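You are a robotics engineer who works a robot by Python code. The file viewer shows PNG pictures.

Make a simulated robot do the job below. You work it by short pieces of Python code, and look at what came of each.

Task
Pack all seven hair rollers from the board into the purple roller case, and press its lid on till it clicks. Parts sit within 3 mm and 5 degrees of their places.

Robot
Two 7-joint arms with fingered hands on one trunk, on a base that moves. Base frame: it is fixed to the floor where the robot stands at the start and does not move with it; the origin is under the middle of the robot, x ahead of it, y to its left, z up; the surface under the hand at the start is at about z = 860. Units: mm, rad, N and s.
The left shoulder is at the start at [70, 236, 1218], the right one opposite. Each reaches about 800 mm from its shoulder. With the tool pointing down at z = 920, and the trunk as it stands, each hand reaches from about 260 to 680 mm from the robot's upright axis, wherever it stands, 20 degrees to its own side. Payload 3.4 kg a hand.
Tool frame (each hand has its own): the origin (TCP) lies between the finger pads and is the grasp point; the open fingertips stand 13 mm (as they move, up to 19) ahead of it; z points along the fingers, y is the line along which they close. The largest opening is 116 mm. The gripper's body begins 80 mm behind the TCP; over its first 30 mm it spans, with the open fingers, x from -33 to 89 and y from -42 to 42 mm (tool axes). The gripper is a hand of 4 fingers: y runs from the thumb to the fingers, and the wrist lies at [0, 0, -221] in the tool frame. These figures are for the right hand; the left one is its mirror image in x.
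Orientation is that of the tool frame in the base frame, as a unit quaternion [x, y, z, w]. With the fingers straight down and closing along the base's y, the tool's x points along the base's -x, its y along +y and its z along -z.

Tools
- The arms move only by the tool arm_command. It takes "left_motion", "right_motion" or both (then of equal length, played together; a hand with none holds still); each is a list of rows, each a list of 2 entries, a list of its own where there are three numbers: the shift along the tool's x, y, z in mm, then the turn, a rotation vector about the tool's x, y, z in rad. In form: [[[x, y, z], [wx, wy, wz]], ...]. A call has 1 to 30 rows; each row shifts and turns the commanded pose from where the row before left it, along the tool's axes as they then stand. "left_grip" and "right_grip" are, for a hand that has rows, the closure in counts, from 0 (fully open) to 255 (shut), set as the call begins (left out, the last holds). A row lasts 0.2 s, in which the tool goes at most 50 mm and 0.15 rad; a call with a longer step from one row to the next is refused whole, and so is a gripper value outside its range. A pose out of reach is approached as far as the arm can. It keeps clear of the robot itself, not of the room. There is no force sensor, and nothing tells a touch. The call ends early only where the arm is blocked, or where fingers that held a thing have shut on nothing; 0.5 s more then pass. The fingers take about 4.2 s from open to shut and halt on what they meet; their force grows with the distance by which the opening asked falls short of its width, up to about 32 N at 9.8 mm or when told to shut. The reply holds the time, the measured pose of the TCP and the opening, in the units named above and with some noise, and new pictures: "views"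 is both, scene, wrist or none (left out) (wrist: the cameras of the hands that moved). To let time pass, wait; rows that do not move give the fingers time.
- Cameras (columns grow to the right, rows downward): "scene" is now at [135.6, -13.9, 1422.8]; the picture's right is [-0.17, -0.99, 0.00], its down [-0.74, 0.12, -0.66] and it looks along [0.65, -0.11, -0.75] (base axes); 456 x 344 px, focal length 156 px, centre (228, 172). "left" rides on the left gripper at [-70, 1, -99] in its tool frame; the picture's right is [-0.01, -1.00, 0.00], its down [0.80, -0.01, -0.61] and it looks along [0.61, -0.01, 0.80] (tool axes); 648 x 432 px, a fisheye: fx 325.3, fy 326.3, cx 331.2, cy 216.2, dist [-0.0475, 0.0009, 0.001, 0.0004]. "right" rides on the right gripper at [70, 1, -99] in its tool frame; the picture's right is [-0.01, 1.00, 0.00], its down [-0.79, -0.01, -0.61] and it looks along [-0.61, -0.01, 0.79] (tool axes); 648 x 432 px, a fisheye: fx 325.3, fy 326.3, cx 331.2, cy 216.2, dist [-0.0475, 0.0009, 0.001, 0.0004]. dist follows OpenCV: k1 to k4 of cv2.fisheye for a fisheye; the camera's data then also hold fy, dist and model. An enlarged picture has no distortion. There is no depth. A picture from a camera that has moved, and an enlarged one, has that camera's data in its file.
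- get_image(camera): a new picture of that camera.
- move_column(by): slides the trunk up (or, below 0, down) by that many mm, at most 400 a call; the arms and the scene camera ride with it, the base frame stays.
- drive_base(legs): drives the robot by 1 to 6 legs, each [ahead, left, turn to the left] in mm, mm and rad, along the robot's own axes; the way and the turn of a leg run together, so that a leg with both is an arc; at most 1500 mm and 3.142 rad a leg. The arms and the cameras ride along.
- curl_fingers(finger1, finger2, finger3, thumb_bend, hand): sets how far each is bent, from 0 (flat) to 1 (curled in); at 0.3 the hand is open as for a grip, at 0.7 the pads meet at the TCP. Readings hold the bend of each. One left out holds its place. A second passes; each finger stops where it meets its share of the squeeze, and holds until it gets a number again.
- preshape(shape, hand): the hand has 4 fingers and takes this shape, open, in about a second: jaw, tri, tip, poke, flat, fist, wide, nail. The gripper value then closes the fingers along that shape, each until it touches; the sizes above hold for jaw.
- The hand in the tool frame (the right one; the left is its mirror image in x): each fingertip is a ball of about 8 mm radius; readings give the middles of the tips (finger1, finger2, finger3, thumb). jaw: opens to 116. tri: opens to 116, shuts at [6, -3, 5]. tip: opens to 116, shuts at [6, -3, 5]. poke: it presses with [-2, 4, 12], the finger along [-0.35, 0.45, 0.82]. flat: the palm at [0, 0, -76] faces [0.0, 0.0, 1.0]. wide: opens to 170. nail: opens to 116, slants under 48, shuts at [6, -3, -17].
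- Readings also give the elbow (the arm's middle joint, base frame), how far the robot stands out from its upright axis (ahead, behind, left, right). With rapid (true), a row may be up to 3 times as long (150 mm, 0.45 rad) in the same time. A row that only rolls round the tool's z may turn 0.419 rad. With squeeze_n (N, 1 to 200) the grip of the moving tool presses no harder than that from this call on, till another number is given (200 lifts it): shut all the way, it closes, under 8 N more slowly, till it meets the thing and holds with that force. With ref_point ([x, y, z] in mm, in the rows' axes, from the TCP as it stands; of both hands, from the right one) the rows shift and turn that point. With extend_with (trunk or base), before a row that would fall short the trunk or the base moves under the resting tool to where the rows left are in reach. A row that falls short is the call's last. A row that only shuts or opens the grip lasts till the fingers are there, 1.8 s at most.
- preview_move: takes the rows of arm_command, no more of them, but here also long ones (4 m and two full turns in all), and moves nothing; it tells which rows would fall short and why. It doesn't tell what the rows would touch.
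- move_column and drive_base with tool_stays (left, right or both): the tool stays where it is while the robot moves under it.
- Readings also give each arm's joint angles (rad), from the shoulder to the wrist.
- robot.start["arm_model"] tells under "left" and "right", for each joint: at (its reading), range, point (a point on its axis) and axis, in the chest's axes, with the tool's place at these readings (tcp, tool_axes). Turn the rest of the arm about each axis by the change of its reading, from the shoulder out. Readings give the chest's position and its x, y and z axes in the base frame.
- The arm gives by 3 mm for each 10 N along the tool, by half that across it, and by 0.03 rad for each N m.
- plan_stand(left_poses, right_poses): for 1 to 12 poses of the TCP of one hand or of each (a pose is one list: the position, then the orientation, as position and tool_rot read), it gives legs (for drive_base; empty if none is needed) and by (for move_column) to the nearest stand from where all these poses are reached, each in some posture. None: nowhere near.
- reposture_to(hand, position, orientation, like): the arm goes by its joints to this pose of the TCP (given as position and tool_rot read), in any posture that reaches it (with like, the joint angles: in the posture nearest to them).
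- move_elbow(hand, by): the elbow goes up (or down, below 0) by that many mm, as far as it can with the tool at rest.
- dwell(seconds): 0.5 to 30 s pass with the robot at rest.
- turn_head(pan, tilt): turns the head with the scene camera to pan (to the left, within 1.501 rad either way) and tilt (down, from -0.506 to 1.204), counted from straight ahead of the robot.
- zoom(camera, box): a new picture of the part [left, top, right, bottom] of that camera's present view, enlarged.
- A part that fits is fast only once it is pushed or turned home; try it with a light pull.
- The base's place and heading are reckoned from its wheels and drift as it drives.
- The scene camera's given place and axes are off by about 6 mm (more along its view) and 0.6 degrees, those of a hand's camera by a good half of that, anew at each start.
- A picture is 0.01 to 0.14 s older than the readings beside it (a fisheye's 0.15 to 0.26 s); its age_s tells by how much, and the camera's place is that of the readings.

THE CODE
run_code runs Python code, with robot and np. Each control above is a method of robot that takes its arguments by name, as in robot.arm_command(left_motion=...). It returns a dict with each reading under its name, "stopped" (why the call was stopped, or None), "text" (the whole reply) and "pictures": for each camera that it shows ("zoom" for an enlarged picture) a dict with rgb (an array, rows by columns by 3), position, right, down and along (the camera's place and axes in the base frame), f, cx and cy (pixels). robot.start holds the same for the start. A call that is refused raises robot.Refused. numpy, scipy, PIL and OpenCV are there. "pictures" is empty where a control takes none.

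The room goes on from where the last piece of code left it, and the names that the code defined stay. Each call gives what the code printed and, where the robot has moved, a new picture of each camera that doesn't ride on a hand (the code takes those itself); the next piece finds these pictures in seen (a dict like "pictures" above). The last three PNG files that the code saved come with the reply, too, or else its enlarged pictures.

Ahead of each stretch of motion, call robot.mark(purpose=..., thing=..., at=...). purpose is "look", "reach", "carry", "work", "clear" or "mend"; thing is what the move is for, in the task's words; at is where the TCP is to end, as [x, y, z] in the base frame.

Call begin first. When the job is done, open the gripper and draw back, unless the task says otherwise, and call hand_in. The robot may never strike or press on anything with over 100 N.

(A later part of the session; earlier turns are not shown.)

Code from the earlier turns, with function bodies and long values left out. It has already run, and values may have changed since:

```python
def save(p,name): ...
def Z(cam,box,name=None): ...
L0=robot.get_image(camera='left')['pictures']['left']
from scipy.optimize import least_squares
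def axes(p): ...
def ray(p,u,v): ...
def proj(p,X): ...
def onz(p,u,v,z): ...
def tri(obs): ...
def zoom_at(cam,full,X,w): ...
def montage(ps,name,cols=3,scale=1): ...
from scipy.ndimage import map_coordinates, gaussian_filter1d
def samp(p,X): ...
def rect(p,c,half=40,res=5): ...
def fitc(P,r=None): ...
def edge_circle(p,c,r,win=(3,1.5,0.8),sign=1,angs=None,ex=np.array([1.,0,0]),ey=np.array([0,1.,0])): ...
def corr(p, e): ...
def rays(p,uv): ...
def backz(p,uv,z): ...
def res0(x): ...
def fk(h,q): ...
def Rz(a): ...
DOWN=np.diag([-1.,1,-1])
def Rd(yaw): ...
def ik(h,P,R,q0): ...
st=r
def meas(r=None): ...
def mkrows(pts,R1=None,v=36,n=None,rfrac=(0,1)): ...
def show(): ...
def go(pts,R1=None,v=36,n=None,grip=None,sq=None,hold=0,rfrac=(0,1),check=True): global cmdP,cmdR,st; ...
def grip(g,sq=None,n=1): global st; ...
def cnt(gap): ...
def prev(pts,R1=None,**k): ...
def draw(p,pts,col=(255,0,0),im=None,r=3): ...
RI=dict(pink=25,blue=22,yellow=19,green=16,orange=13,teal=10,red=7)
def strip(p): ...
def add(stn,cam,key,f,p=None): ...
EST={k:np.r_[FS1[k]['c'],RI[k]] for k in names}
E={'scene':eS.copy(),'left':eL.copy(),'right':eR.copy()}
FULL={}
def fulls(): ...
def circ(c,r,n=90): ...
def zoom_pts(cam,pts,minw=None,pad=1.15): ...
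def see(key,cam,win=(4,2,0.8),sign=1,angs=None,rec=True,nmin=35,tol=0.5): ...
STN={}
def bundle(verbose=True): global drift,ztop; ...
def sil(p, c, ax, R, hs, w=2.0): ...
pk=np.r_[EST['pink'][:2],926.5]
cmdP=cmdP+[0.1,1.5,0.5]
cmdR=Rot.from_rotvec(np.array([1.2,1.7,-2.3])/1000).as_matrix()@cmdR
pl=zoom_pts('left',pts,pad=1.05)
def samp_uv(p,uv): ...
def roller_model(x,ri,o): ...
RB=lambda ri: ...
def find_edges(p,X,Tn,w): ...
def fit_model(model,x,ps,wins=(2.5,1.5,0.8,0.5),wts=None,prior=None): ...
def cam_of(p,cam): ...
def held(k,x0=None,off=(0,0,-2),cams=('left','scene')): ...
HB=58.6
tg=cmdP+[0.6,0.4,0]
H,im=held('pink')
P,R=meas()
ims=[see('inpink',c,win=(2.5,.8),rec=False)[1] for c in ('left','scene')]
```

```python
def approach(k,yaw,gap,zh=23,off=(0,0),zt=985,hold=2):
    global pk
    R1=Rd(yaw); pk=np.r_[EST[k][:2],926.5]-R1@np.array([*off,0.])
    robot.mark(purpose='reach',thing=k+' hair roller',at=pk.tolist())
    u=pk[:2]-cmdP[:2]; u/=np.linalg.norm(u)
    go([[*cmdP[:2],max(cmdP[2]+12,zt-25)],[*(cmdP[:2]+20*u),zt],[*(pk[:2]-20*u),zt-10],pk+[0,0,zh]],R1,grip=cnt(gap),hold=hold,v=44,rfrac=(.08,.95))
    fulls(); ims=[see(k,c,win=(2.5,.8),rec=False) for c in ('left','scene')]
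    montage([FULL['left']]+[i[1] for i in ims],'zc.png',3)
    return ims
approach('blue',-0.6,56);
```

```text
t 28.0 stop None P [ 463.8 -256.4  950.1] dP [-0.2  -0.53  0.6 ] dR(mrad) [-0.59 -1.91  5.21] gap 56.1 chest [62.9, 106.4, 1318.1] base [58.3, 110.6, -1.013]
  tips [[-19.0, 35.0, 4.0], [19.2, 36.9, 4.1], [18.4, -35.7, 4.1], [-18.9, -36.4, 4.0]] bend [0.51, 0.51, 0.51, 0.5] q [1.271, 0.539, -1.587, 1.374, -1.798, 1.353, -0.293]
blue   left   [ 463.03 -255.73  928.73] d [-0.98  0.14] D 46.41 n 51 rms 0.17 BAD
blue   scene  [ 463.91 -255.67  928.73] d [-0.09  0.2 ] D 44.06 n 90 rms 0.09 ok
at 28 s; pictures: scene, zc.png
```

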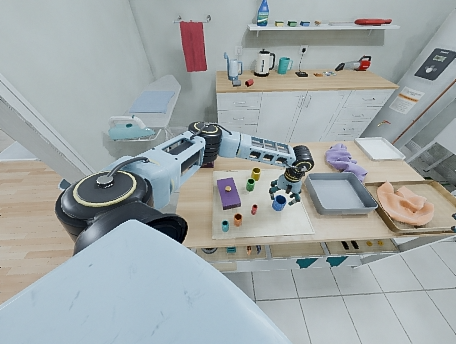

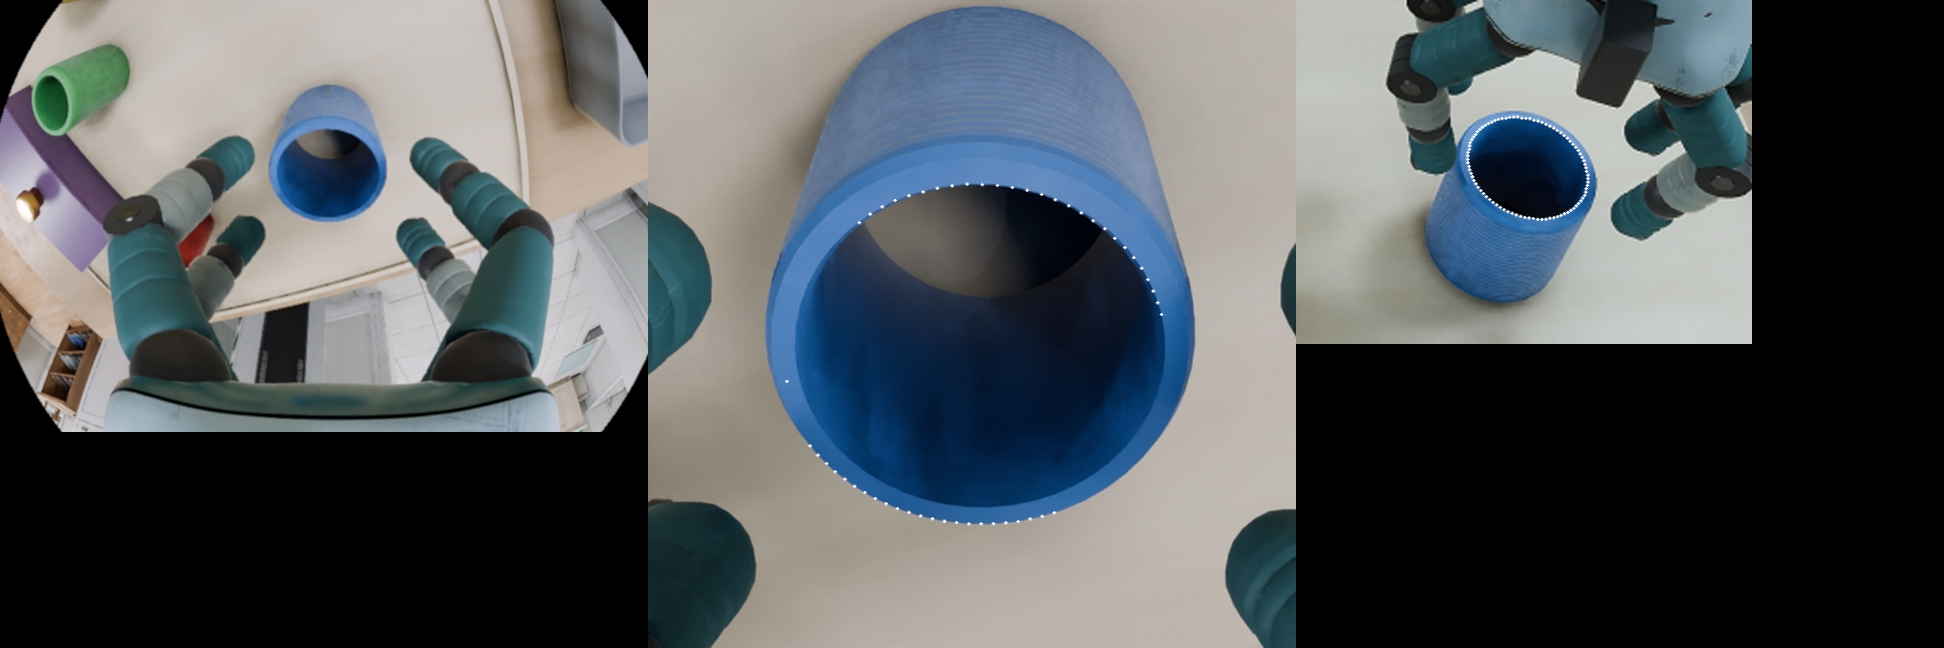

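```python
see('blue','left',win=(1.6,.8)); see('green','left',win=(1.6,.8))
H,im=held('blue',off=(0,0,21),cams=('left',))
def pick(k,sq=14,off=(0,0)):
    go([pk],n=3); grip(255,sq=sq)
    fulls(); H,im=held(k,cams=('left',),off=(*off,-2)); return H['left'],im
def carry(k,x,tgt,yaw=-0.3,clear=12,zt=1020,zend=927.):
    # x: held pose now; tgt: centre of the mouth
    ob=cmdR.T@(np.r_[x[:2]+60*x[3:5],x[2]-60]-cmdP); R1=Rd(yaw)
    P1=np.array(tgt[:3])+[0,0,clear]-R1@ob; ot=cmdR.T@(x[:3]-cmdP)
    robot.mark(purpose='carry',thing=k+' hair roller',at=[float(P1[0]),float(P1[1]),zend])
    u=P1[:2]-cmdP[:2]; u/=np.linalg.norm(u)
    go([[*cmdP[:2],zt-27],[*(cmdP[:2]+7*u),zt],[*(P1[:2]-25*u),max(1018,P1[2]+22)],P1],R1,rfrac=(.12,.95),hold=2,v=40)
    fulls(); top=cmdP+cmdR@ot; bot=cmdP+cmdR@ob
    return np.r_[top,(bot-top)[:2]/60]
x,im=pick('blue')
assert 28<st['left_finger_gap']<42
xp=carry('blue',x,EST['wellR'],clear=15)
EST['inpink'][2]=930.4
ims=[]
for k,cam,angs in [('wellR','left',np.r_[-85:50:3,140:190:3]),('inpink','left',None),('wellR','scene',np.r_[110:290:3]),('inpink','scene',None),('yellow','left',None),('yellow','scene',None),('green','scene',None),('teal','scene',None)]:
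    f,im=see(k,cam,win=(1.8,.8,.5),angs=angs)
    if k[:2] in('we','in'): ims.append(im)
bundle()
H,im=held('blue',x0=xp); montage(ims+im,'zc.png',3)
```

```text
blue   left   [ 464.   -256.95  928.73] d [-0.01 -1.08] D 43.80 n 90 rms 0.06 ok
green  left   [ 586.35 -165.49  928.73] d [-1.18 -2.42] D 31.63 n 90 rms 0.05 ok
held left top [ 463.68 -256.69  928.02] bottom [ 463.4  -256.73] tilt mrad [-4.6  -0.57] in tool [-0.02 -0.32 22.08] [{0: (71, 72, 0.02), 1: (40, 40, -0.01), 2: (30, 30, -0.11), 3: (28, 29, -0.06)}]
t 29.1 stop None P [ 464.3 -255.4  926.2] dP [ 0.3   0.47 -0.3 ] dR(mrad) [ 1.32 -2.5   5.21] gap 56.1 chest [62.9, 106.3, 1318.1] base [58.3, 110.6, -1.013]
  tips [[-19.0, 35.0, 4.0], [19.2, 36.9, 4.1], [18.4, -35.7, 4.1], [-18.9, -36.4, 4.0]] bend [0.51, 0.51, 0.51, 0.5] q [1.234, 0.518, -1.6, 1.326, -1.817, 1.309, -0.307]
t 30.7 stop None P [ 464.2 -255.2  926. ] dP [ 0.2   0.67 -0.5 ] dR(mrad) [-0.59 -1.91  5.21] gap 35.4 chest [62.9, 106.3, 1318.0] base [58.3, 110.6, -1.013]
  tips [[-19.0, 24.0, 3.8], [19.1, 24.2, 4.7], [19.7, -23.7, 4.3], [-19.2, -23.8, 3.5]] bend [0.59, 0.58, 0.59, 0.58] q [1.232, 0.518, -1.602, 1.328, -1.817, 1.309, -0.307]
held left top [ 464.74 -256.09  928.44] bottom [ 464.4  -256.07] tilt mrad [-5.69  0.36] in tool [-0.95 -0.43 -2.44] [{0: (71, 72, 0.02), 1: (24, 40, 0.05), 2: (30, 30, -0.07), 3: (22, 23, -0.07)}]
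t 35.7 stop None P [820.2  18.3 982.8] dP [-0.88 -1.08  0.99] dR(mrad) [ 3.66 -2.58  2.91] gap 35.4 chest [63.5, 108.1, 1317.5] base [58.3, 110.6, -1.013]
  tips [[-19.0, 24.0, 3.8], [19.1, 24.2, 4.7], [19.7, -23.7, 4.3], [-19.2, -23.8, 3.5]] bend [0.59, 0.58, 0.59, 0.58] q [1.237, 1.121, -1.452, 0.801, -1.55, 1.337, -1.187]
wellR  left   [819.89  19.48 908.75] d [-1.63  0.17] D 58.71 n 62 rms 0.03 ok
inpink left   [834.56  88.72 930.4 ] d [-2.05  0.36] D 50.11 n 57 rms 0.11 ok
wellR  scene  [821.48  19.43 908.75] d [-0.04  0.12] D 58.59 n 58 rms 0.12 ok
inpink scene  [836.81  88.31 930.4 ] d [ 0.2  -0.05] D 49.99 n 89 rms 0.12 ok
yellow left   [ 645.73 -211.52  928.73] d [-1.54  0.47] D 38.00 n 90 rms 0.05 ok
yellow scene  [ 647.39 -212.08  928.73] d [ 0.11 -0.09] D 37.94 n 90 rms 0.10 ok
green  scene  [ 587.58 -163.16  928.73] d [ 0.05 -0.09] D 32.04 n 90 rms 0.08 ok
teal   scene  [415.64   1.22 928.73] d [-0.04  0.12] D 20.05 n 90 rms 0.07 ok
scene [16.38 10.07  9.31] [1.37 1.84 6.3 ] sd [0.88 1.27 1.24] [1.06 1.51 1.59]
left [ 1.86 -2.54 -4.6 ] [ 0.19 -0.19 -0.02] sd [0.83 1.07 1.21] [1.04 1.42 1.66]
z [928.64 908.7  930.75] [1.94 1.95 1.96] rms 0.35681120160148694
{'blue': [464.01, -256.42, 928.64, 22.05], 'green': [587.5, -163.58, 928.64, 16.01], 'inpink': [836.11, 87.82, 930.75, 24.91], 'orange': [428.98, -55.57, 928.64, 13.03], 'pink': [541.74, -217.74, 928.64, 25.03], 'pink0': [566.7, -286.14, 928.64, 24.95], 'red': [458.27, -137.31, 928.64, 7.04], 'teal': [415.57, 0.56, 928.64, 10.02], 'wellL': [836.45, 87.97, 908.7, 32.27], 'wellR': [821.37, 18.9, 908.7, 29.29], 'yellow': [647.28, -212.48, 928.64, 19.02]}
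held left top [821.55  19.16 984.03] bottom [821.39  18.88] tilt mrad [-2.64 -4.68] in tool [-1.04  1.22 -1.22] [{0: (69, 72, -0.01), 1: (23, 40, 0.05), 2: (30, 30, -0.02), 3: (23, 23, -0.01)}]
held scene top [821.19  18.51 984.04] bottom [821.21  18.31] tilt mrad [ 0.41 -3.29] in tool [-0.88  0.5  -1.23] [{0: (61, 72, -0.05), 1: (27, 40, -0.05), 2: (21, 30, 0.05)}]
at 36 s; pictures: scene, zc.png
```

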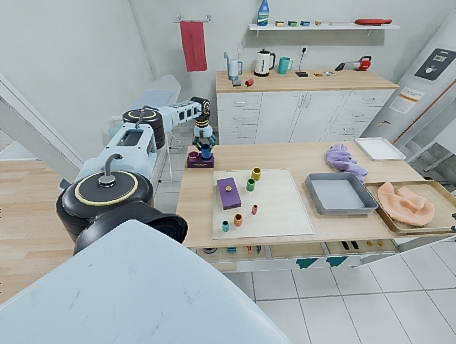

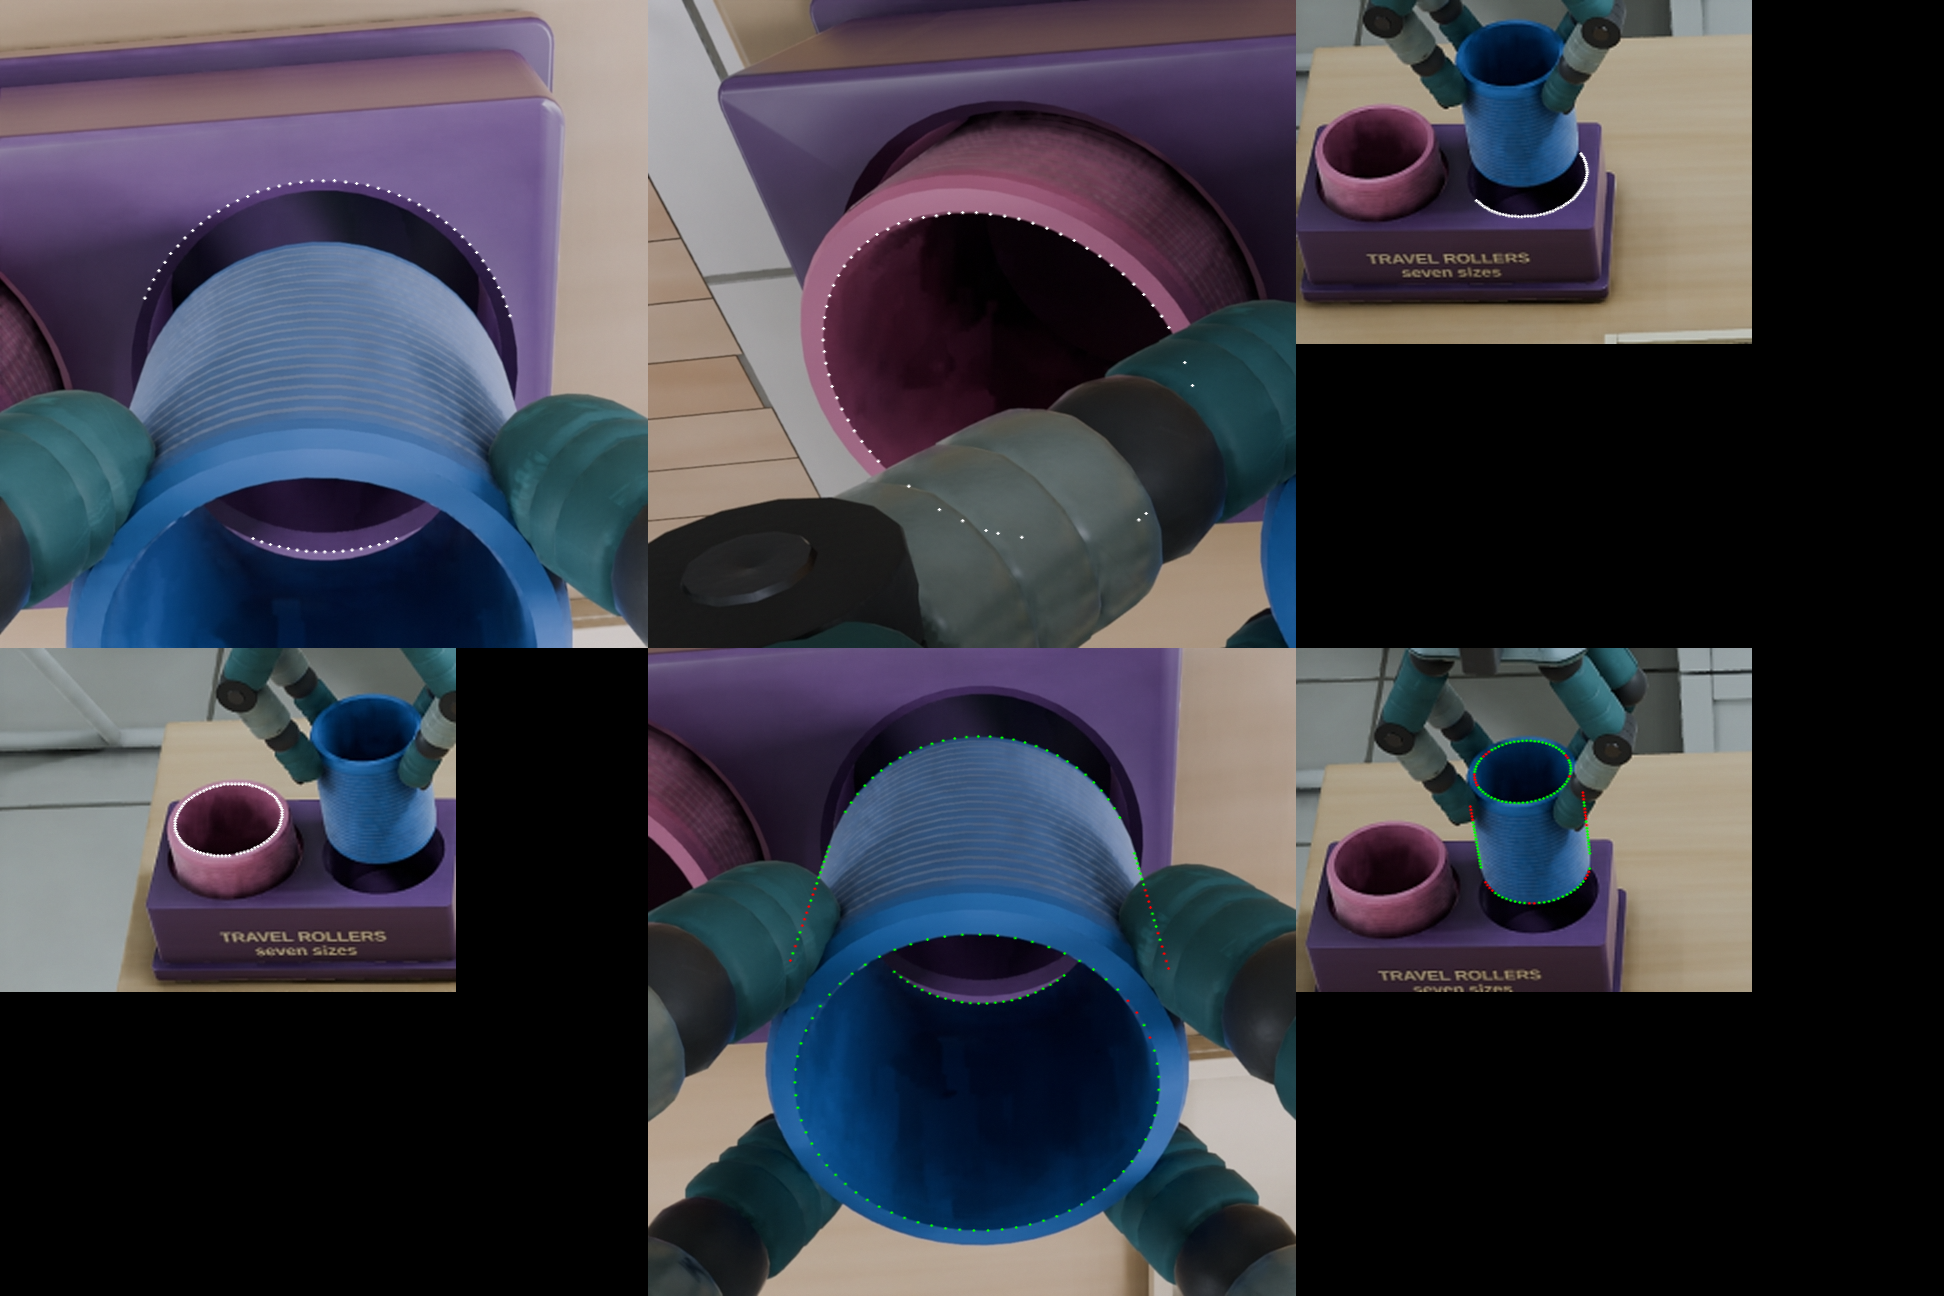

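```python
tg=cmdP+[0.0,0.1,0]; z1=cmdP[2]-(984.0-930.7)+1.8
go([[*tg[:2],z1]],Rd(-0.215),n=7,rfrac=(0,.6))
robot.mark(purpose='clear',thing='blue hair roller',at=[float(tg[0]),float(tg[1]),965.])
grip(cnt(46))
fulls()
EST['inblue']=np.r_[EST['wellR'][:2],930.7,22.04]
ims=[see('inblue',c,win=(1.8,.8),rec=False)[1] for c in ('left','scene')]; montage([FULL['left']]+ims,'zc.png',3)
```

```text
t 37.8 stop None P [821.1  19.7 930.5] dP [0.02 0.22 0.19] dR(mrad) [ 1.77 -2.2   0.53] gap 35.4 chest [63.5, 108.1, 1317.5] base [58.3, 110.6, -1.013]
  tips [[-19.0, 24.0, 3.8], [19.1, 24.2, 4.7], [19.7, -23.7, 4.3], [-19.2, -23.8, 3.5]] bend [0.59, 0.58, 0.59, 0.58] q [1.136, 1.007, -1.445, 0.62, -1.504, 1.239, -1.185]
t 39.2 stop None P [821.2  19.6 930.4] dP [0.12 0.12 0.09] dR(mrad) [ 1.77 -2.2   0.53] gap 46.0 chest [63.5, 108.0, 1317.5] base [58.3, 110.6, -1.013]
  tips [[-19.2, 31.7, 3.5], [18.6, 30.0, 4.0], [18.4, -30.8, 4.5], [-18.4, -30.3, 4.4]] bend [0.54, 0.55, 0.55, 0.54] q [1.136, 1.007, -1.445, 0.62, -1.504, 1.239, -1.185]
inblue left   [821.18  17.66 930.7 ] d [-0.18 -1.24] D 43.50 n 87 rms 0.09 ok
inblue scene  [820.93  17.73 930.7 ] d [-0.44 -1.17] D 44.03 n 85 rms 0.14 ok
at 39 s; pictures: scene, zc.png
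```

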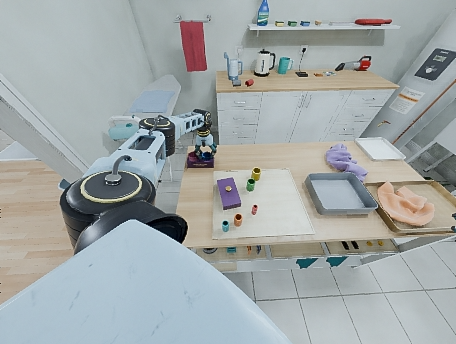

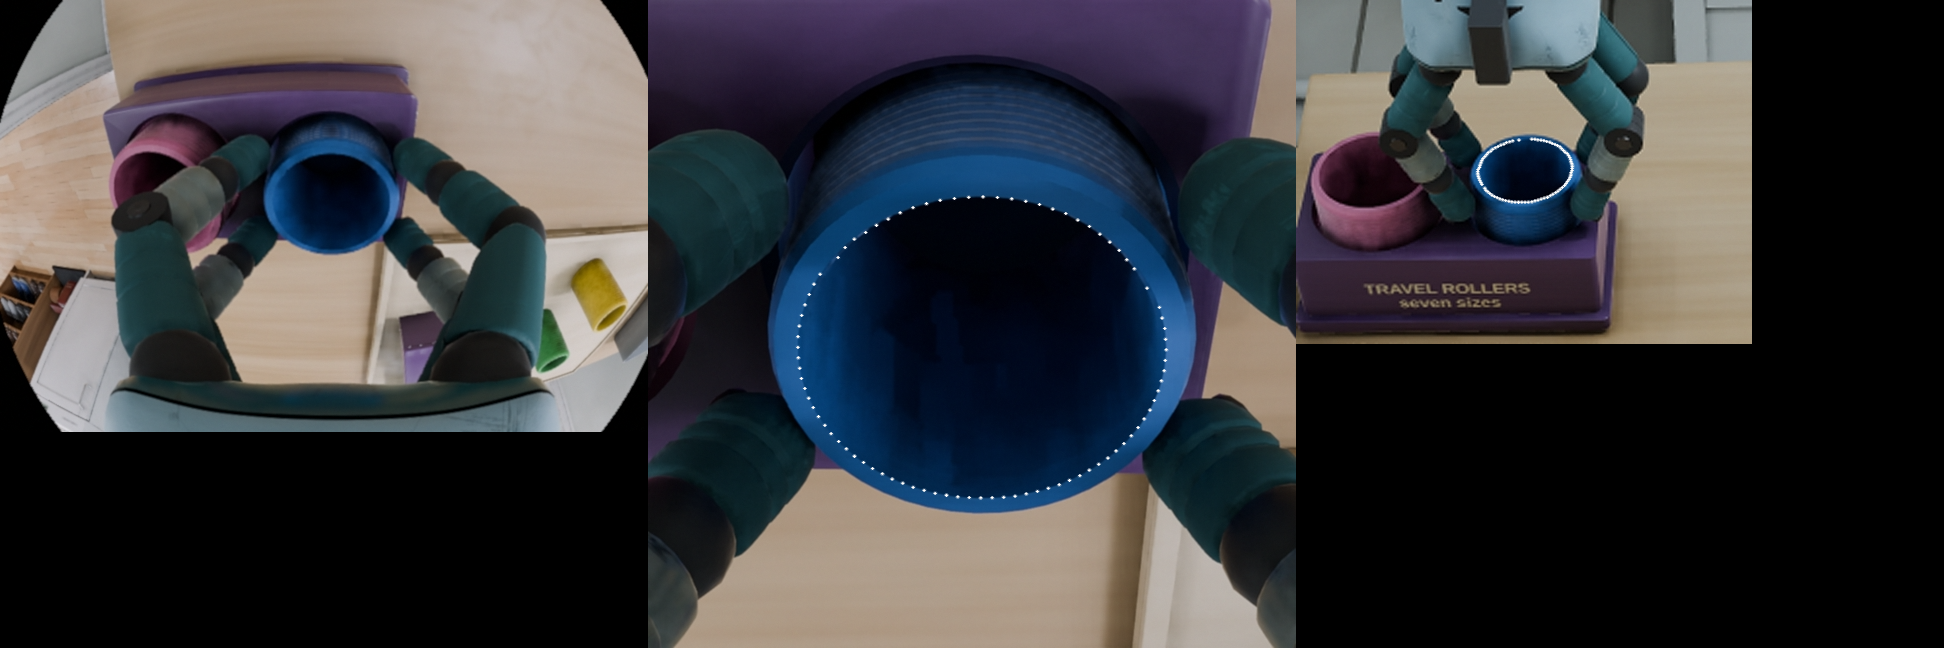

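```python
EST['inblue'][:2]=[821.0,17.8]
approach('yellow',-0.5,46,zt=978)
see('yellow','left',win=(1.6,.8))
H,im=held('yellow',off=(0,0,21),cams=('left',))
```

```text
t 42.2 stop None P [ 645.6 -214.6  949.4] dP [-1.68 -2.12 -0.1 ] dR(mrad) [ 1.94 -0.5   4.7 ] gap 46.4 chest [62.7, 106.6, 1318.2] base [58.3, 110.6, -1.013]
  tips [[-19.2, 31.7, 3.5], [18.6, 30.0, 4.0], [18.8, -31.5, 4.1], [-18.4, -30.3, 4.4]] bend [0.54, 0.55, 0.54, 0.54] q [1.278, 0.663, -1.536, 0.951, -1.677, 1.314, -0.757]
yellow left   [ 648.06 -212.88  928.64] d [ 0.77 -0.4 ] D 37.55 n 85 rms 0.07 ok
yellow scene  [ 647.44 -212.51  928.64] d [ 0.16 -0.03] D 38.00 n 90 rms 0.12 ok
yellow left   [ 648.06 -212.87  928.64] d [ 0.77 -0.39] D 37.54 n 85 rms 0.09 ok
held left top [ 644.68 -212.88  928.52] bottom [ 647.66 -212.55] tilt mrad [49.75  5.4 ] in tool [ 1.62  1.04 20.88] [{0: (25, 72, -0.01), 1: (22, 40, 0.11), 2: (26, 30, 0.01), 3: (15, 15, 0.11)}]
at 42 s; pictures: scene, zc.png
```

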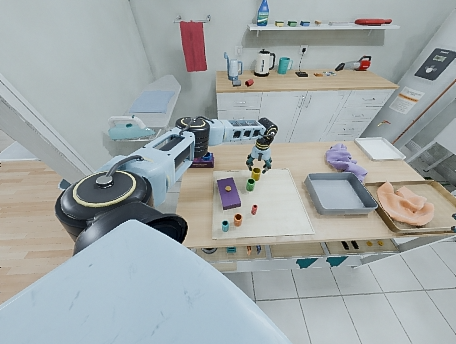

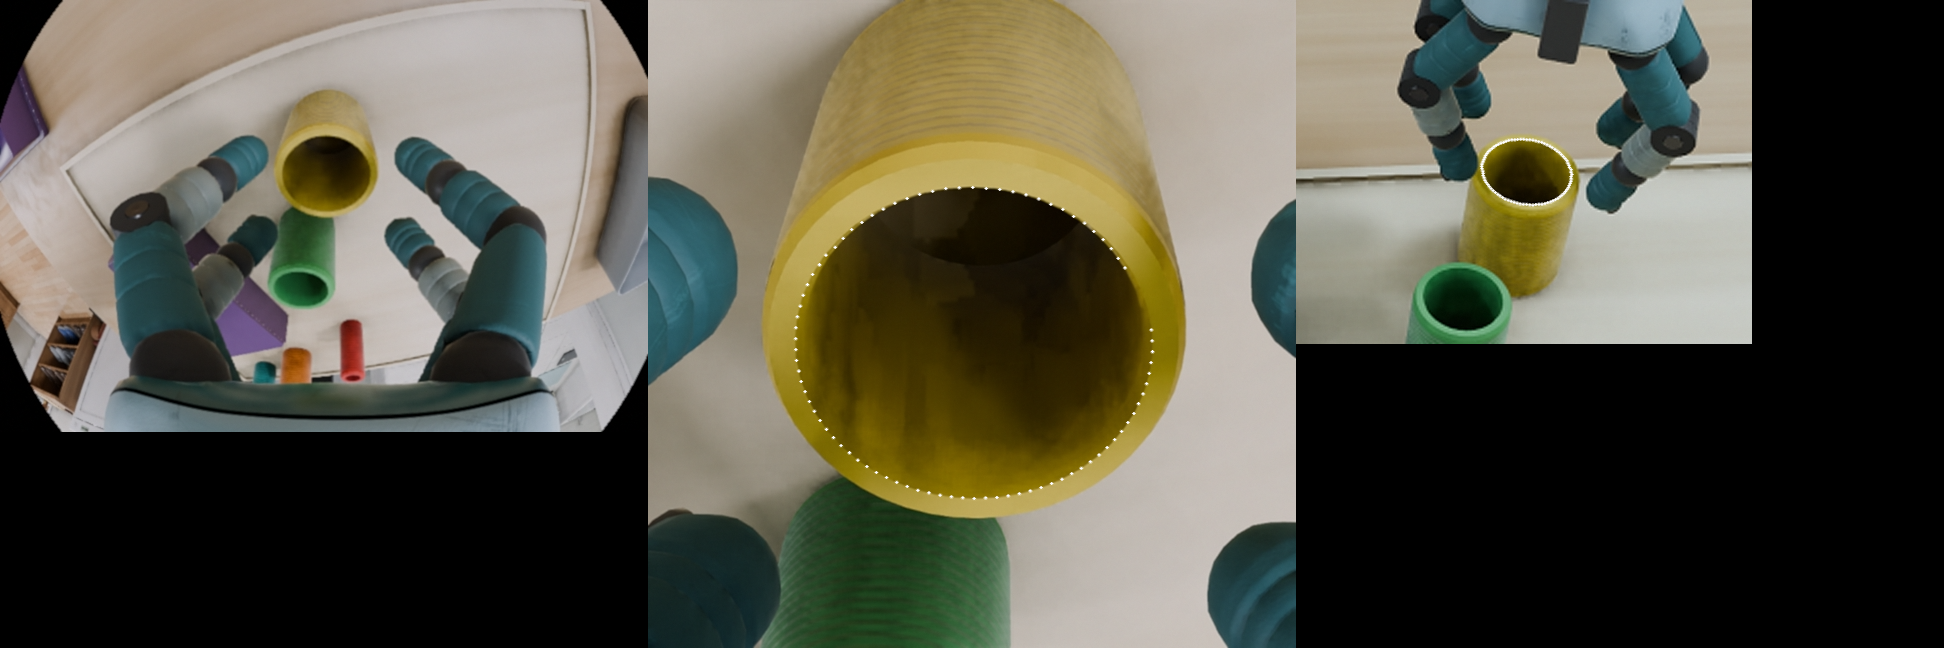

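```python
def held(k,x0=None,off=(0,0,-2),cams=('left','scene'),spread=1.5):
    c=cmdP+cmdR@np.array(off,float); x=np.r_[c,0,0] if x0 is None else x0; c=x[:3]; out={}; ims=[]
    pts=np.r_[circ(c,RI[k]+9),circ(c+[60*x[3],60*x[4],-60],RI[k]+9)]
    for cam in cams:
        p=cam_of(zoom_pts(cam,pts,pad=1.05),cam); best=None; zz=x[2]
        for d in [(0,0),(1,0),(-1,0),(0,1),(0,-1),(1.5,1.5),(-1.5,1.5),(1.5,-1.5),(-1.5,-1.5)]:
            xx,im,rep=fit_model(lambda x,o:roller_model(x,RI[k],o),x+np.r_[d,0,0,0]*spread,[p],**(dict(wins=(2,1.3,.8,.5)) if cam=='left' else dict(wins=(1.5,1,.7),prior=lambda y:np.repeat((y[2]-zz)*.3,20))))
            sc=sum(v[0] for v in rep[0].values())/sum(v[1] for v in rep[0].values())
            if best is None or sc>best[0]: best=(sc,xx,im,rep)
            if sc>.85: break
        sc,xx,im,rep=best
        if cam=='left': x=xx
        print('held',cam,'top',xx[:3],'bottom',xx[:2]+60*xx[3:5],'tilt mrad',xx[3:]*1000,'in tool',cmdR.T@(xx[:3]-cmdP),'score %.2f'%sc,rep); out[cam]=xx; out[cam+'_score']=sc; ims+=im
    return out,ims
x,im=pick('yellow')
assert 20<st['left_finger_gap']<36 and np.hypot(*x[3:])<.06
xp=carry('yellow',x,EST['inpink'],clear=14,zend=945.)
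ims=[]
for k,cam,angs in [('inpink','left',np.r_[-85:50:3]),('inblue','left',np.r_[-150:30:3]),('wellR','left',np.r_[-60:60:3]),('wellL','left',np.r_[-75:45:3]),('inpink','scene',np.r_[110:290:3]),('inblue','scene',None),('green','left',None),('green','scene',None),('teal','scene',None)]:
    f,im=see(k,cam,win=(1.8,.8,.5),angs=angs,rec=False)
    if k[:2] in('we','in'): ims.append(im)
H,im=held('yellow',x0=xp); montage(ims+im,'zc.png',3)
```

```text
t 43.3 stop None P [ 647.3 -215.2  927.2] dP [ 0.02 -2.72  0.7 ] dR(mrad) [ 1.94 -0.5   4.7 ] gap 46.4 chest [62.8, 106.6, 1318.2] base [58.3, 110.6, -1.013]
  tips [[-19.2, 31.7, 3.5], [18.6, 30.0, 4.0], [18.8, -31.5, 4.1], [-18.4, -30.3, 4.4]] bend [0.54, 0.55, 0.54, 0.54] q [1.239, 0.627, -1.539, 0.881, -1.677, 1.272, -0.789]
t 44.8 stop None P [ 647.2 -215.3  927. ] dP [-0.08 -2.82  0.5 ] dR(mrad) [ 1.94 -0.5   4.7 ] gap 28.3 chest [62.8, 106.7, 1318.2] base [58.3, 110.6, -1.013]
  tips [[-18.5, 20.7, 2.9], [19.3, 19.1, 3.7], [18.6, -19.5, 4.0], [-19.5, -20.2, 2.0]] bend [0.62, 0.62, 0.63, 0.6] q [1.239, 0.628, -1.539, 0.883, -1.677, 1.271, -0.787]
held left top [ 647.39 -214.15  928.75] bottom [ 647.81 -214.29] tilt mrad [ 6.98 -2.29] in tool [-0.89 -1.42 -2.25] score 0.85 [{0: (68, 72, 0.01), 1: (21, 40, -0.02), 2: (30, 30, -0.17), 3: (13, 13, -0.02)}]
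t 49.8 stop None P [ 833.5   87.8 1002.4] dP [-1.74 -1.69 -0.11] dR(mrad) [-0.6  -3.95 -1.04] gap 28.3 chest [62.8, 110.2, 1318.3] base [58.3, 110.6, -1.013]
  tips [[-19.1, 21.5, 3.4], [19.3, 19.1, 3.7], [18.6, -19.5, 4.0], [-18.3, -19.6, 2.6]] bend [0.62, 0.62, 0.62, 0.6] q [1.257, 1.295, -1.482, 0.874, -1.496, 1.347, -1.293]
inpink left   [836.54  88.63 930.75] d [0.42 0.81] D 50.51 n 45 rms 0.09 ok
inblue left   [821.79  18.74 930.7 ] d [0.79 0.94] D 43.66 n 60 rms 0.07 ok
wellR  left   [822.47  19.78 908.7 ] d [1.1  0.88] D 58.45 n 40 rms 0.03 ok
wellL  left   [837.56  88.63 908.7 ] d [1.11 0.66] D 64.31 n 40 rms 0.03 ok
inpink scene  [836.36  87.91 930.75] d [0.24 0.09] D 50.04 n 58 rms 0.13 ok
inblue scene  [820.74  17.72 930.7 ] d [-0.26 -0.08] D 43.95 n 87 rms 0.15 ok
green  left   [ 588.63 -162.34  928.64] d [1.13 1.24] D 34.49 n 61 rms 0.19 BAD
green  scene  [ 587.57 -163.61  928.64] d [ 0.07 -0.02] D 32.06 n 90 rms 0.09 ok
teal   scene  [415.61   0.7  928.64] d [0.04 0.14] D 20.06 n 90 rms 0.07 ok
held left top [ 835.6    88.54 1003.73] bottom [835.83  88.36] tilt mrad [ 3.81 -3.01] in tool [-0.62 -0.8  -1.23] score 0.82 [{0: (69, 72, 0.0), 1: (15, 40, -0.05), 2: (30, 30, -0.03), 3: (13, 13, -0.05)}]
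held scene top [ 835.69   87.83 1003.74] bottom [836.09  87.55] tilt mrad [ 6.57 -4.67] in tool [-0.92 -1.45 -1.24] score 0.73 [{0: (56, 72, 0.06), 1: (24, 40, 0.01), 2: (23, 30, 0.06)}]
at 50 s; pictures: scene, zc.png
```

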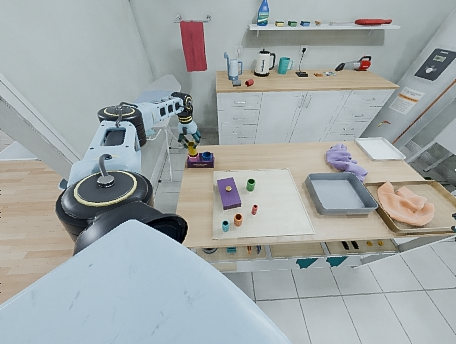

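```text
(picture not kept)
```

```python
def insert(k,d,ztop_now,proud=16,R1=None,n=8):
    tg=cmdP+[*d,0]; z1=cmdP[2]-(ztop_now-930.7)+proud
    go([[*tg[:2],cmdP[2]-5],[*tg[:2],cmdP[2]-12],[*tg[:2],z1]],R1,n=n,rfrac=(0,.18))
    fulls()
    pl=zoom_pts('left',np.r_[circ(cmdP,40),circ(cmdP-[0,0,30],40)],pad=1); ps=zoom_pts('scene',np.r_[circ(cmdP,40),circ(cmdP-[0,0,30],40)])
    return [pl,ps]
def release(k,gap,well):
    robot.mark(purpose='clear',thing=k+' hair roller',at=[float(cmdP[0]),float(cmdP[1]),975.])
    grip(cnt(gap)); fulls()
    EST['in'+k]=np.r_[EST[well][:2],930.7,RI[k]]
    return [see('in'+k,c,win=(2,.8),rec=False)[1] for c in ('left','scene')]
ims=insert('yellow',(0.9,0.3),1003.9)
H,im=held('yellow',cams=('left',),off=(-.6,-.8,-1.5))
assert abs(H['left'][2]-946.7)<3
ims+=release('yellow',42,'wellL'); montage(ims,'zc.png',2)
```

```text
t 52.1 stop None P [835.1  89.9 945.4] dP [-1.04  0.11  0.09] dR(mrad) [-0.6  -3.95 -1.04] gap 28.6 chest [62.8, 110.2, 1318.3] base [58.3, 110.6, -1.013]
  tips [[-18.9, 19.0, 4.7], [19.3, 19.1, 3.7], [18.6, -19.5, 4.0], [-18.3, -19.6, 2.6]] bend [0.62, 0.62, 0.62, 0.6] q [1.129, 1.194, -1.487, 0.721, -1.422, 1.229, -1.363]
held left top [835.24  88.24 947.9 ] bottom [835.17  87.29] tilt mrad [ -1.15 -15.92] in tool [ 0.4  -1.74 -2.6 ] score 0.75 [{0: (70, 72, 0.01), 1: (15, 40, 0.03), 2: (25, 30, 0.03), 3: (7, 13, 0.01)}]
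t 53.2 stop None P [835.1  89.9 945.5] dP [-1.04  0.11  0.19] dR(mrad) [-0.6  -3.95 -1.04] gap 42.6 chest [62.7, 110.2, 1318.3] base [58.3, 110.6, -1.013]
  tips [[-19.4, 28.4, 4.0], [19.0, 29.3, 4.3], [18.4, -29.1, 4.4], [-18.0, -29.7, 4.7]] bend [0.56, 0.55, 0.56, 0.56] q [1.129, 1.194, -1.487, 0.721, -1.424, 1.229, -1.363]
inyellowleft   [835.77  87.28 930.7 ] d [-0.69 -0.69] D 37.88 n 87 rms 0.09 ok
inyellowscene  [835.98  87.56 930.7 ] d [-0.48 -0.41] D 38.03 n 76 rms 0.15 ok
at 53 s; pictures: scene, zc.png
```

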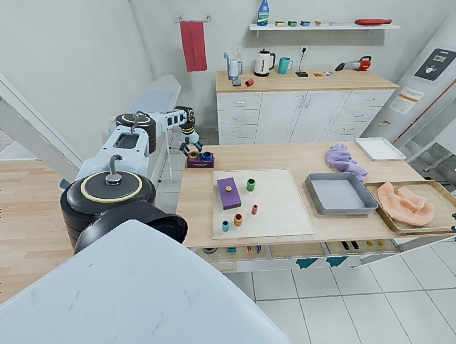

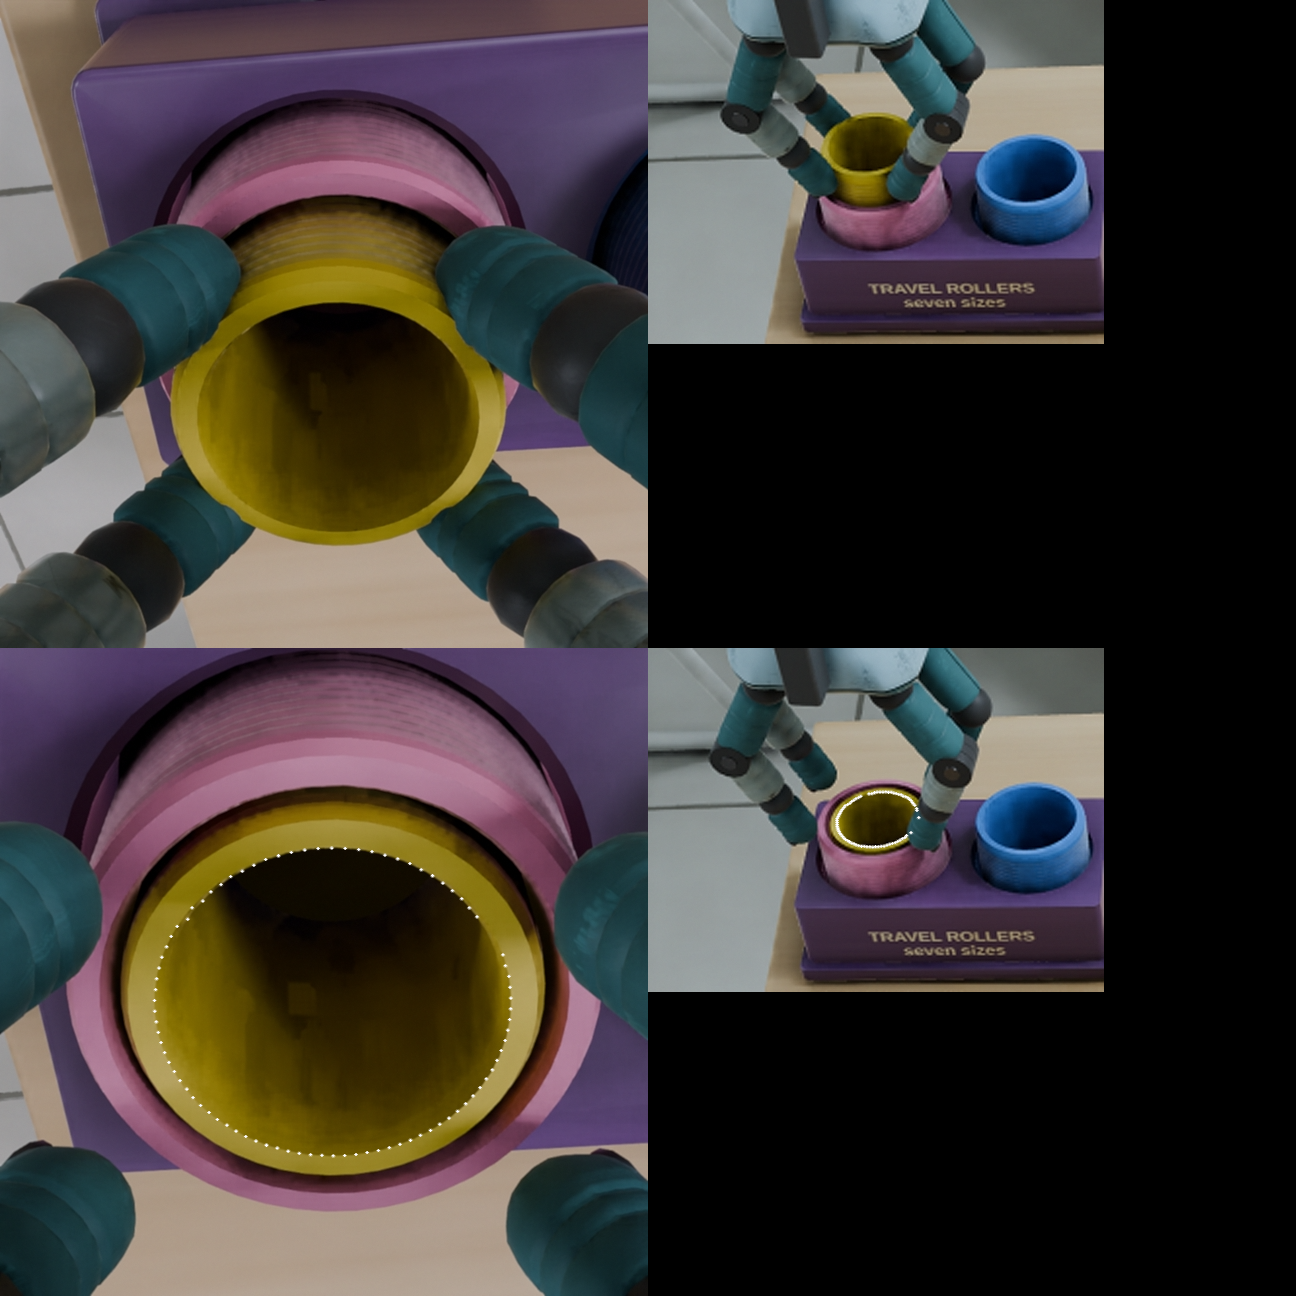

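```python
EST['inyellow'][:2]=[835.9,87.5]
fs=approach('green',-0.5,42,zt=980)
H,im=held('green',off=(0,0,21),cams=('left',))
P,R=meas(); print('cam in cmd tool',cmdR.T@(FULL['left']['position']-cmdP))
def in_tool(X):
    # place of a point in the tool frame, by way of the hand camera's nominal mount (free of reading noise)
    p=corr(FULL['left'],np.zeros(6)); pc=(np.array(X)-p['position'])@axes(p).T
    return CAMP+pc@CAMM
CAMP=np.array([-70.3,0.6,-99.3]); CAMM=axes(corr(L0,np.zeros(6)))@DOWN
print(CAMM*1000, in_tool(H['left'][:3]))
```

```text
t 56.8 stop None P [ 586.3 -164.3  949.8] dP [-1.2  -0.72  0.3 ] dR(mrad) [-0.99 -3.88  2.76] gap 42.6 chest [63.0, 107.7, 1317.8] base [58.3, 110.6, -1.013]
  tips [[-19.4, 28.4, 4.0], [19.0, 29.3, 4.3], [18.4, -29.1, 4.4], [-18.0, -29.7, 4.7]] bend [0.56, 0.55, 0.56, 0.56] q [1.278, 0.918, -1.607, 1.477, -1.733, 1.283, -0.469]
green  left   [ 587.41 -162.81  928.64] d [-0.09  0.77] D 34.53 n 48 rms 0.17 BAD
green  scene  [ 587.6  -163.58  928.64] d [ 0.1 -0. ] D 32.07 n 87 rms 0.10 ok
held left top [ 588.49 -162.67  927.78] bottom [ 588.21 -162.56] tilt mrad [-4.62  1.91] in tool [-0.43  1.27 21.72] score 1.00 [{0: (72, 72, 0.0), 1: (40, 40, 0.0), 2: (30, 30, -0.07), 3: (13, 13, -0.12)}]
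cam in cmd tool [-69.63   0.19 -99.2 ]
[[ -10.49 -999.94    1.1 ]
 [ 794.09   -9.   -607.73]
 [ 607.71   -5.5   794.14]] [-0.56  1.99 21.3 ]
at 57 s; pictures: scene, zc.png
```

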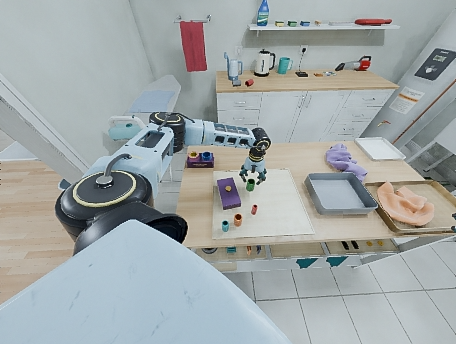

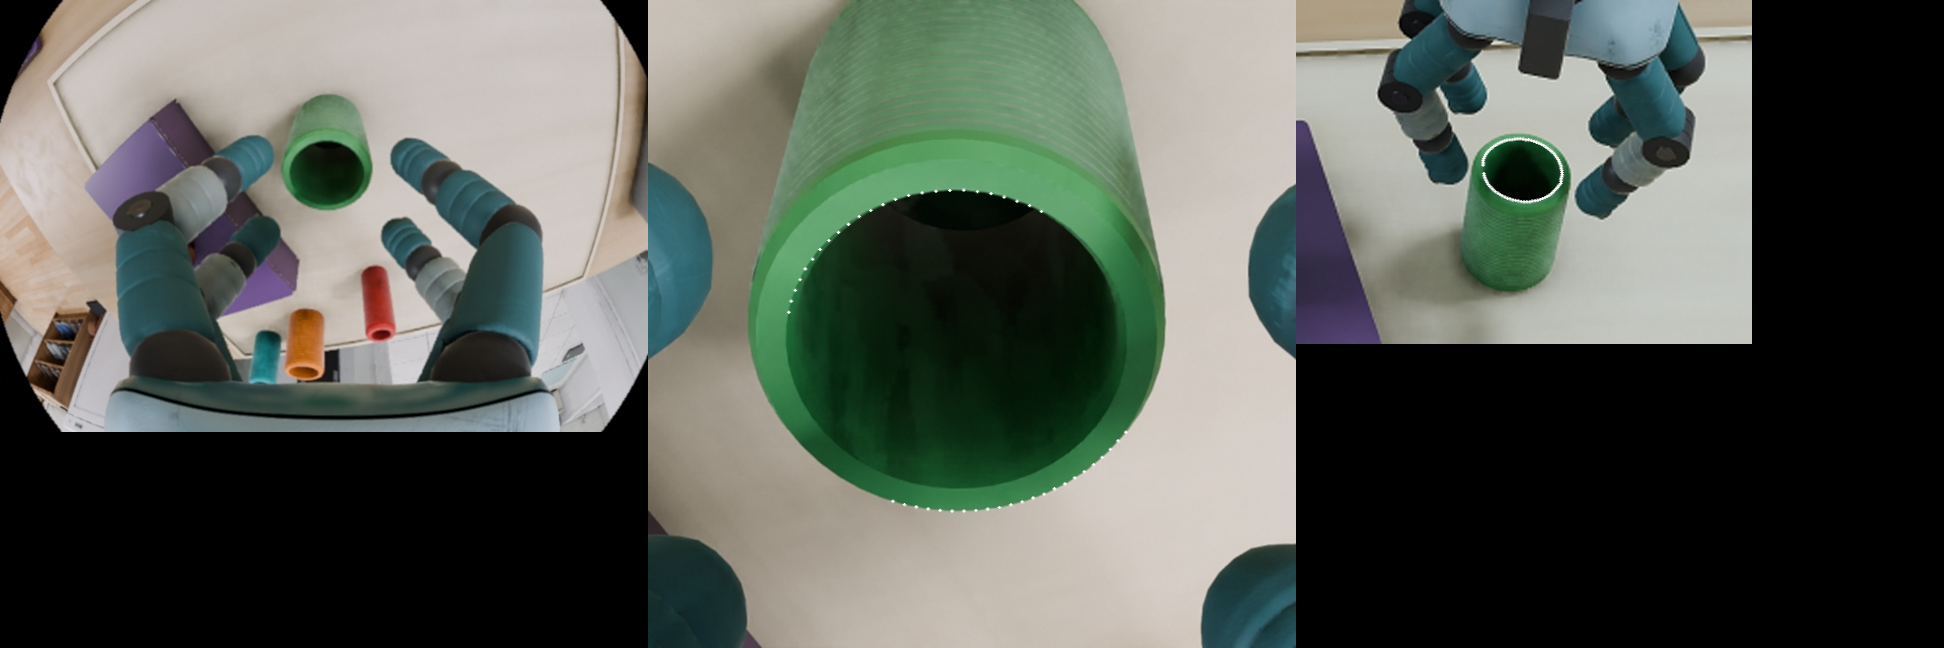

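```python
pk=pk+cmdR@np.array([0,1.2,0])
x,im=pick('green',sq=10); print(in_tool(x[:3]))
assert 10<st['left_finger_gap']<30 and np.hypot(*x[3:])<.06
xp=carry('green',x,EST['inblue'],clear=14,zend=945.)
ims=[]
for k,cam,angs in [('inblue','left',np.r_[-90:55:3]),('wellR','left',np.r_[-85:50:3]),('inblue','scene',np.r_[110:290:3]),('inyellow','scene',None)]:
    f,im=see(k,cam,win=(1.8,.8,.5),angs=angs,rec=False); ims.append(im)
    if f: print('    fixed r',fitc(backz(corr(f['raw'],E[cam]),f['uv'],EST[k][2])[:,:2],EST[k][3])[0])
H,im=held('green',x0=xp); montage(ims+im,'zc.png',3); print(in_tool(H['left'][:3]))
```

```text
t 58.0 stop None P [ 585.9 -163.6  925.2] dP [-2.18 -1.07 -1.3 ] dR(mrad) [-0.99 -3.88  2.76] gap 42.6 chest [62.9, 107.7, 1317.8] base [58.3, 110.6, -1.013]
  tips [[-19.4, 28.4, 4.0], [19.0, 29.3, 4.3], [18.4, -29.1, 4.4], [-18.0, -29.7, 4.7]] bend [0.56, 0.55, 0.56, 0.56] q [1.237, 0.892, -1.62, 1.433, -1.747, 1.236, -0.48]
t 59.8 stop None P [ 586.2 -163.4  925.3] dP [-1.88 -0.87 -1.2 ] dR(mrad) [-0.99 -3.88  2.76] gap 20.2 chest [63.0, 107.7, 1317.8] base [58.3, 110.6, -1.013]
  tips [[-18.8, 18.7, 3.9], [19.3, 17.7, 3.6], [18.5, -16.1, 4.5], [-18.3, -14.9, 3.2]] bend [0.63, 0.63, 0.65, 0.64] q [1.237, 0.894, -1.618, 1.433, -1.747, 1.236, -0.48]
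held left top [ 587.74 -161.24  928.26] bottom [ 587.16 -161.61] tilt mrad [-9.56 -6.12] in tool [ 0.92  0.97 -1.76] score 0.81 [{0: (70, 72, 0.0), 1: (18, 40, 0.0), 2: (27, 30, 0.0)}]
[-0.15  1.32 -2.49]
t 63.6 stop None P [ 822.2   16.5 1003.2] dP [ 0.12 -0.58  0.26] dR(mrad) [ 3.66 -2.57 -1.04] gap 20.1 chest [63.8, 108.2, 1316.0] base [58.3, 110.6, -1.013]
  tips [[-18.8, 18.7, 3.9], [19.3, 17.7, 3.6], [18.5, -16.1, 4.5], [-18.3, -14.9, 3.2]] bend [0.63, 0.63, 0.65, 0.64] q [1.337, 1.14, -1.545, 0.824, -1.518, 1.365, -1.182]
inblue left   [820.61  17.18 930.7 ] d [-0.39 -0.62] D 44.52 n 49 rms 0.06 ok
    fixed r [820.86  17.1   22.04]
wellR  left   [821.67  18.02 908.7 ] d [ 0.31 -0.88] D 58.69 n 45 rms 0.01 ok
    fixed r [871.07   1.01  29.29]
inblue scene  [820.94  17.77 930.7 ] d [-0.06 -0.03] D 44.23 n 60 rms 0.10 ok
    fixed r [820.85  17.75  22.04]
inyellowscene  [836.03  87.6  930.7 ] d [0.13 0.1 ] D 38.02 n 90 rms 0.12 ok
    fixed r [836.03  87.6   19.  ]
held left top [ 823.48   17.14 1005.37] bottom [822.96  17.39] tilt mrad [-8.72  4.3 ] in tool [-1.32  0.47 -2.43] score 0.74 [{0: (70, 72, 0.01), 1: (5, 40, 0.03), 2: (30, 30, -0.01)}]
held scene top [ 822.6    18.06 1005.36] bottom [822.43  18.27] tilt mrad [-2.8   3.44] in tool [-0.21  1.09 -2.42] score 0.76 [{0: (68, 72, 0.01), 1: (21, 40, 0.06), 2: (19, 30, 0.06)}]
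[-0.13  1.1  -2.36]
at 64 s; pictures: scene, zc.png
```

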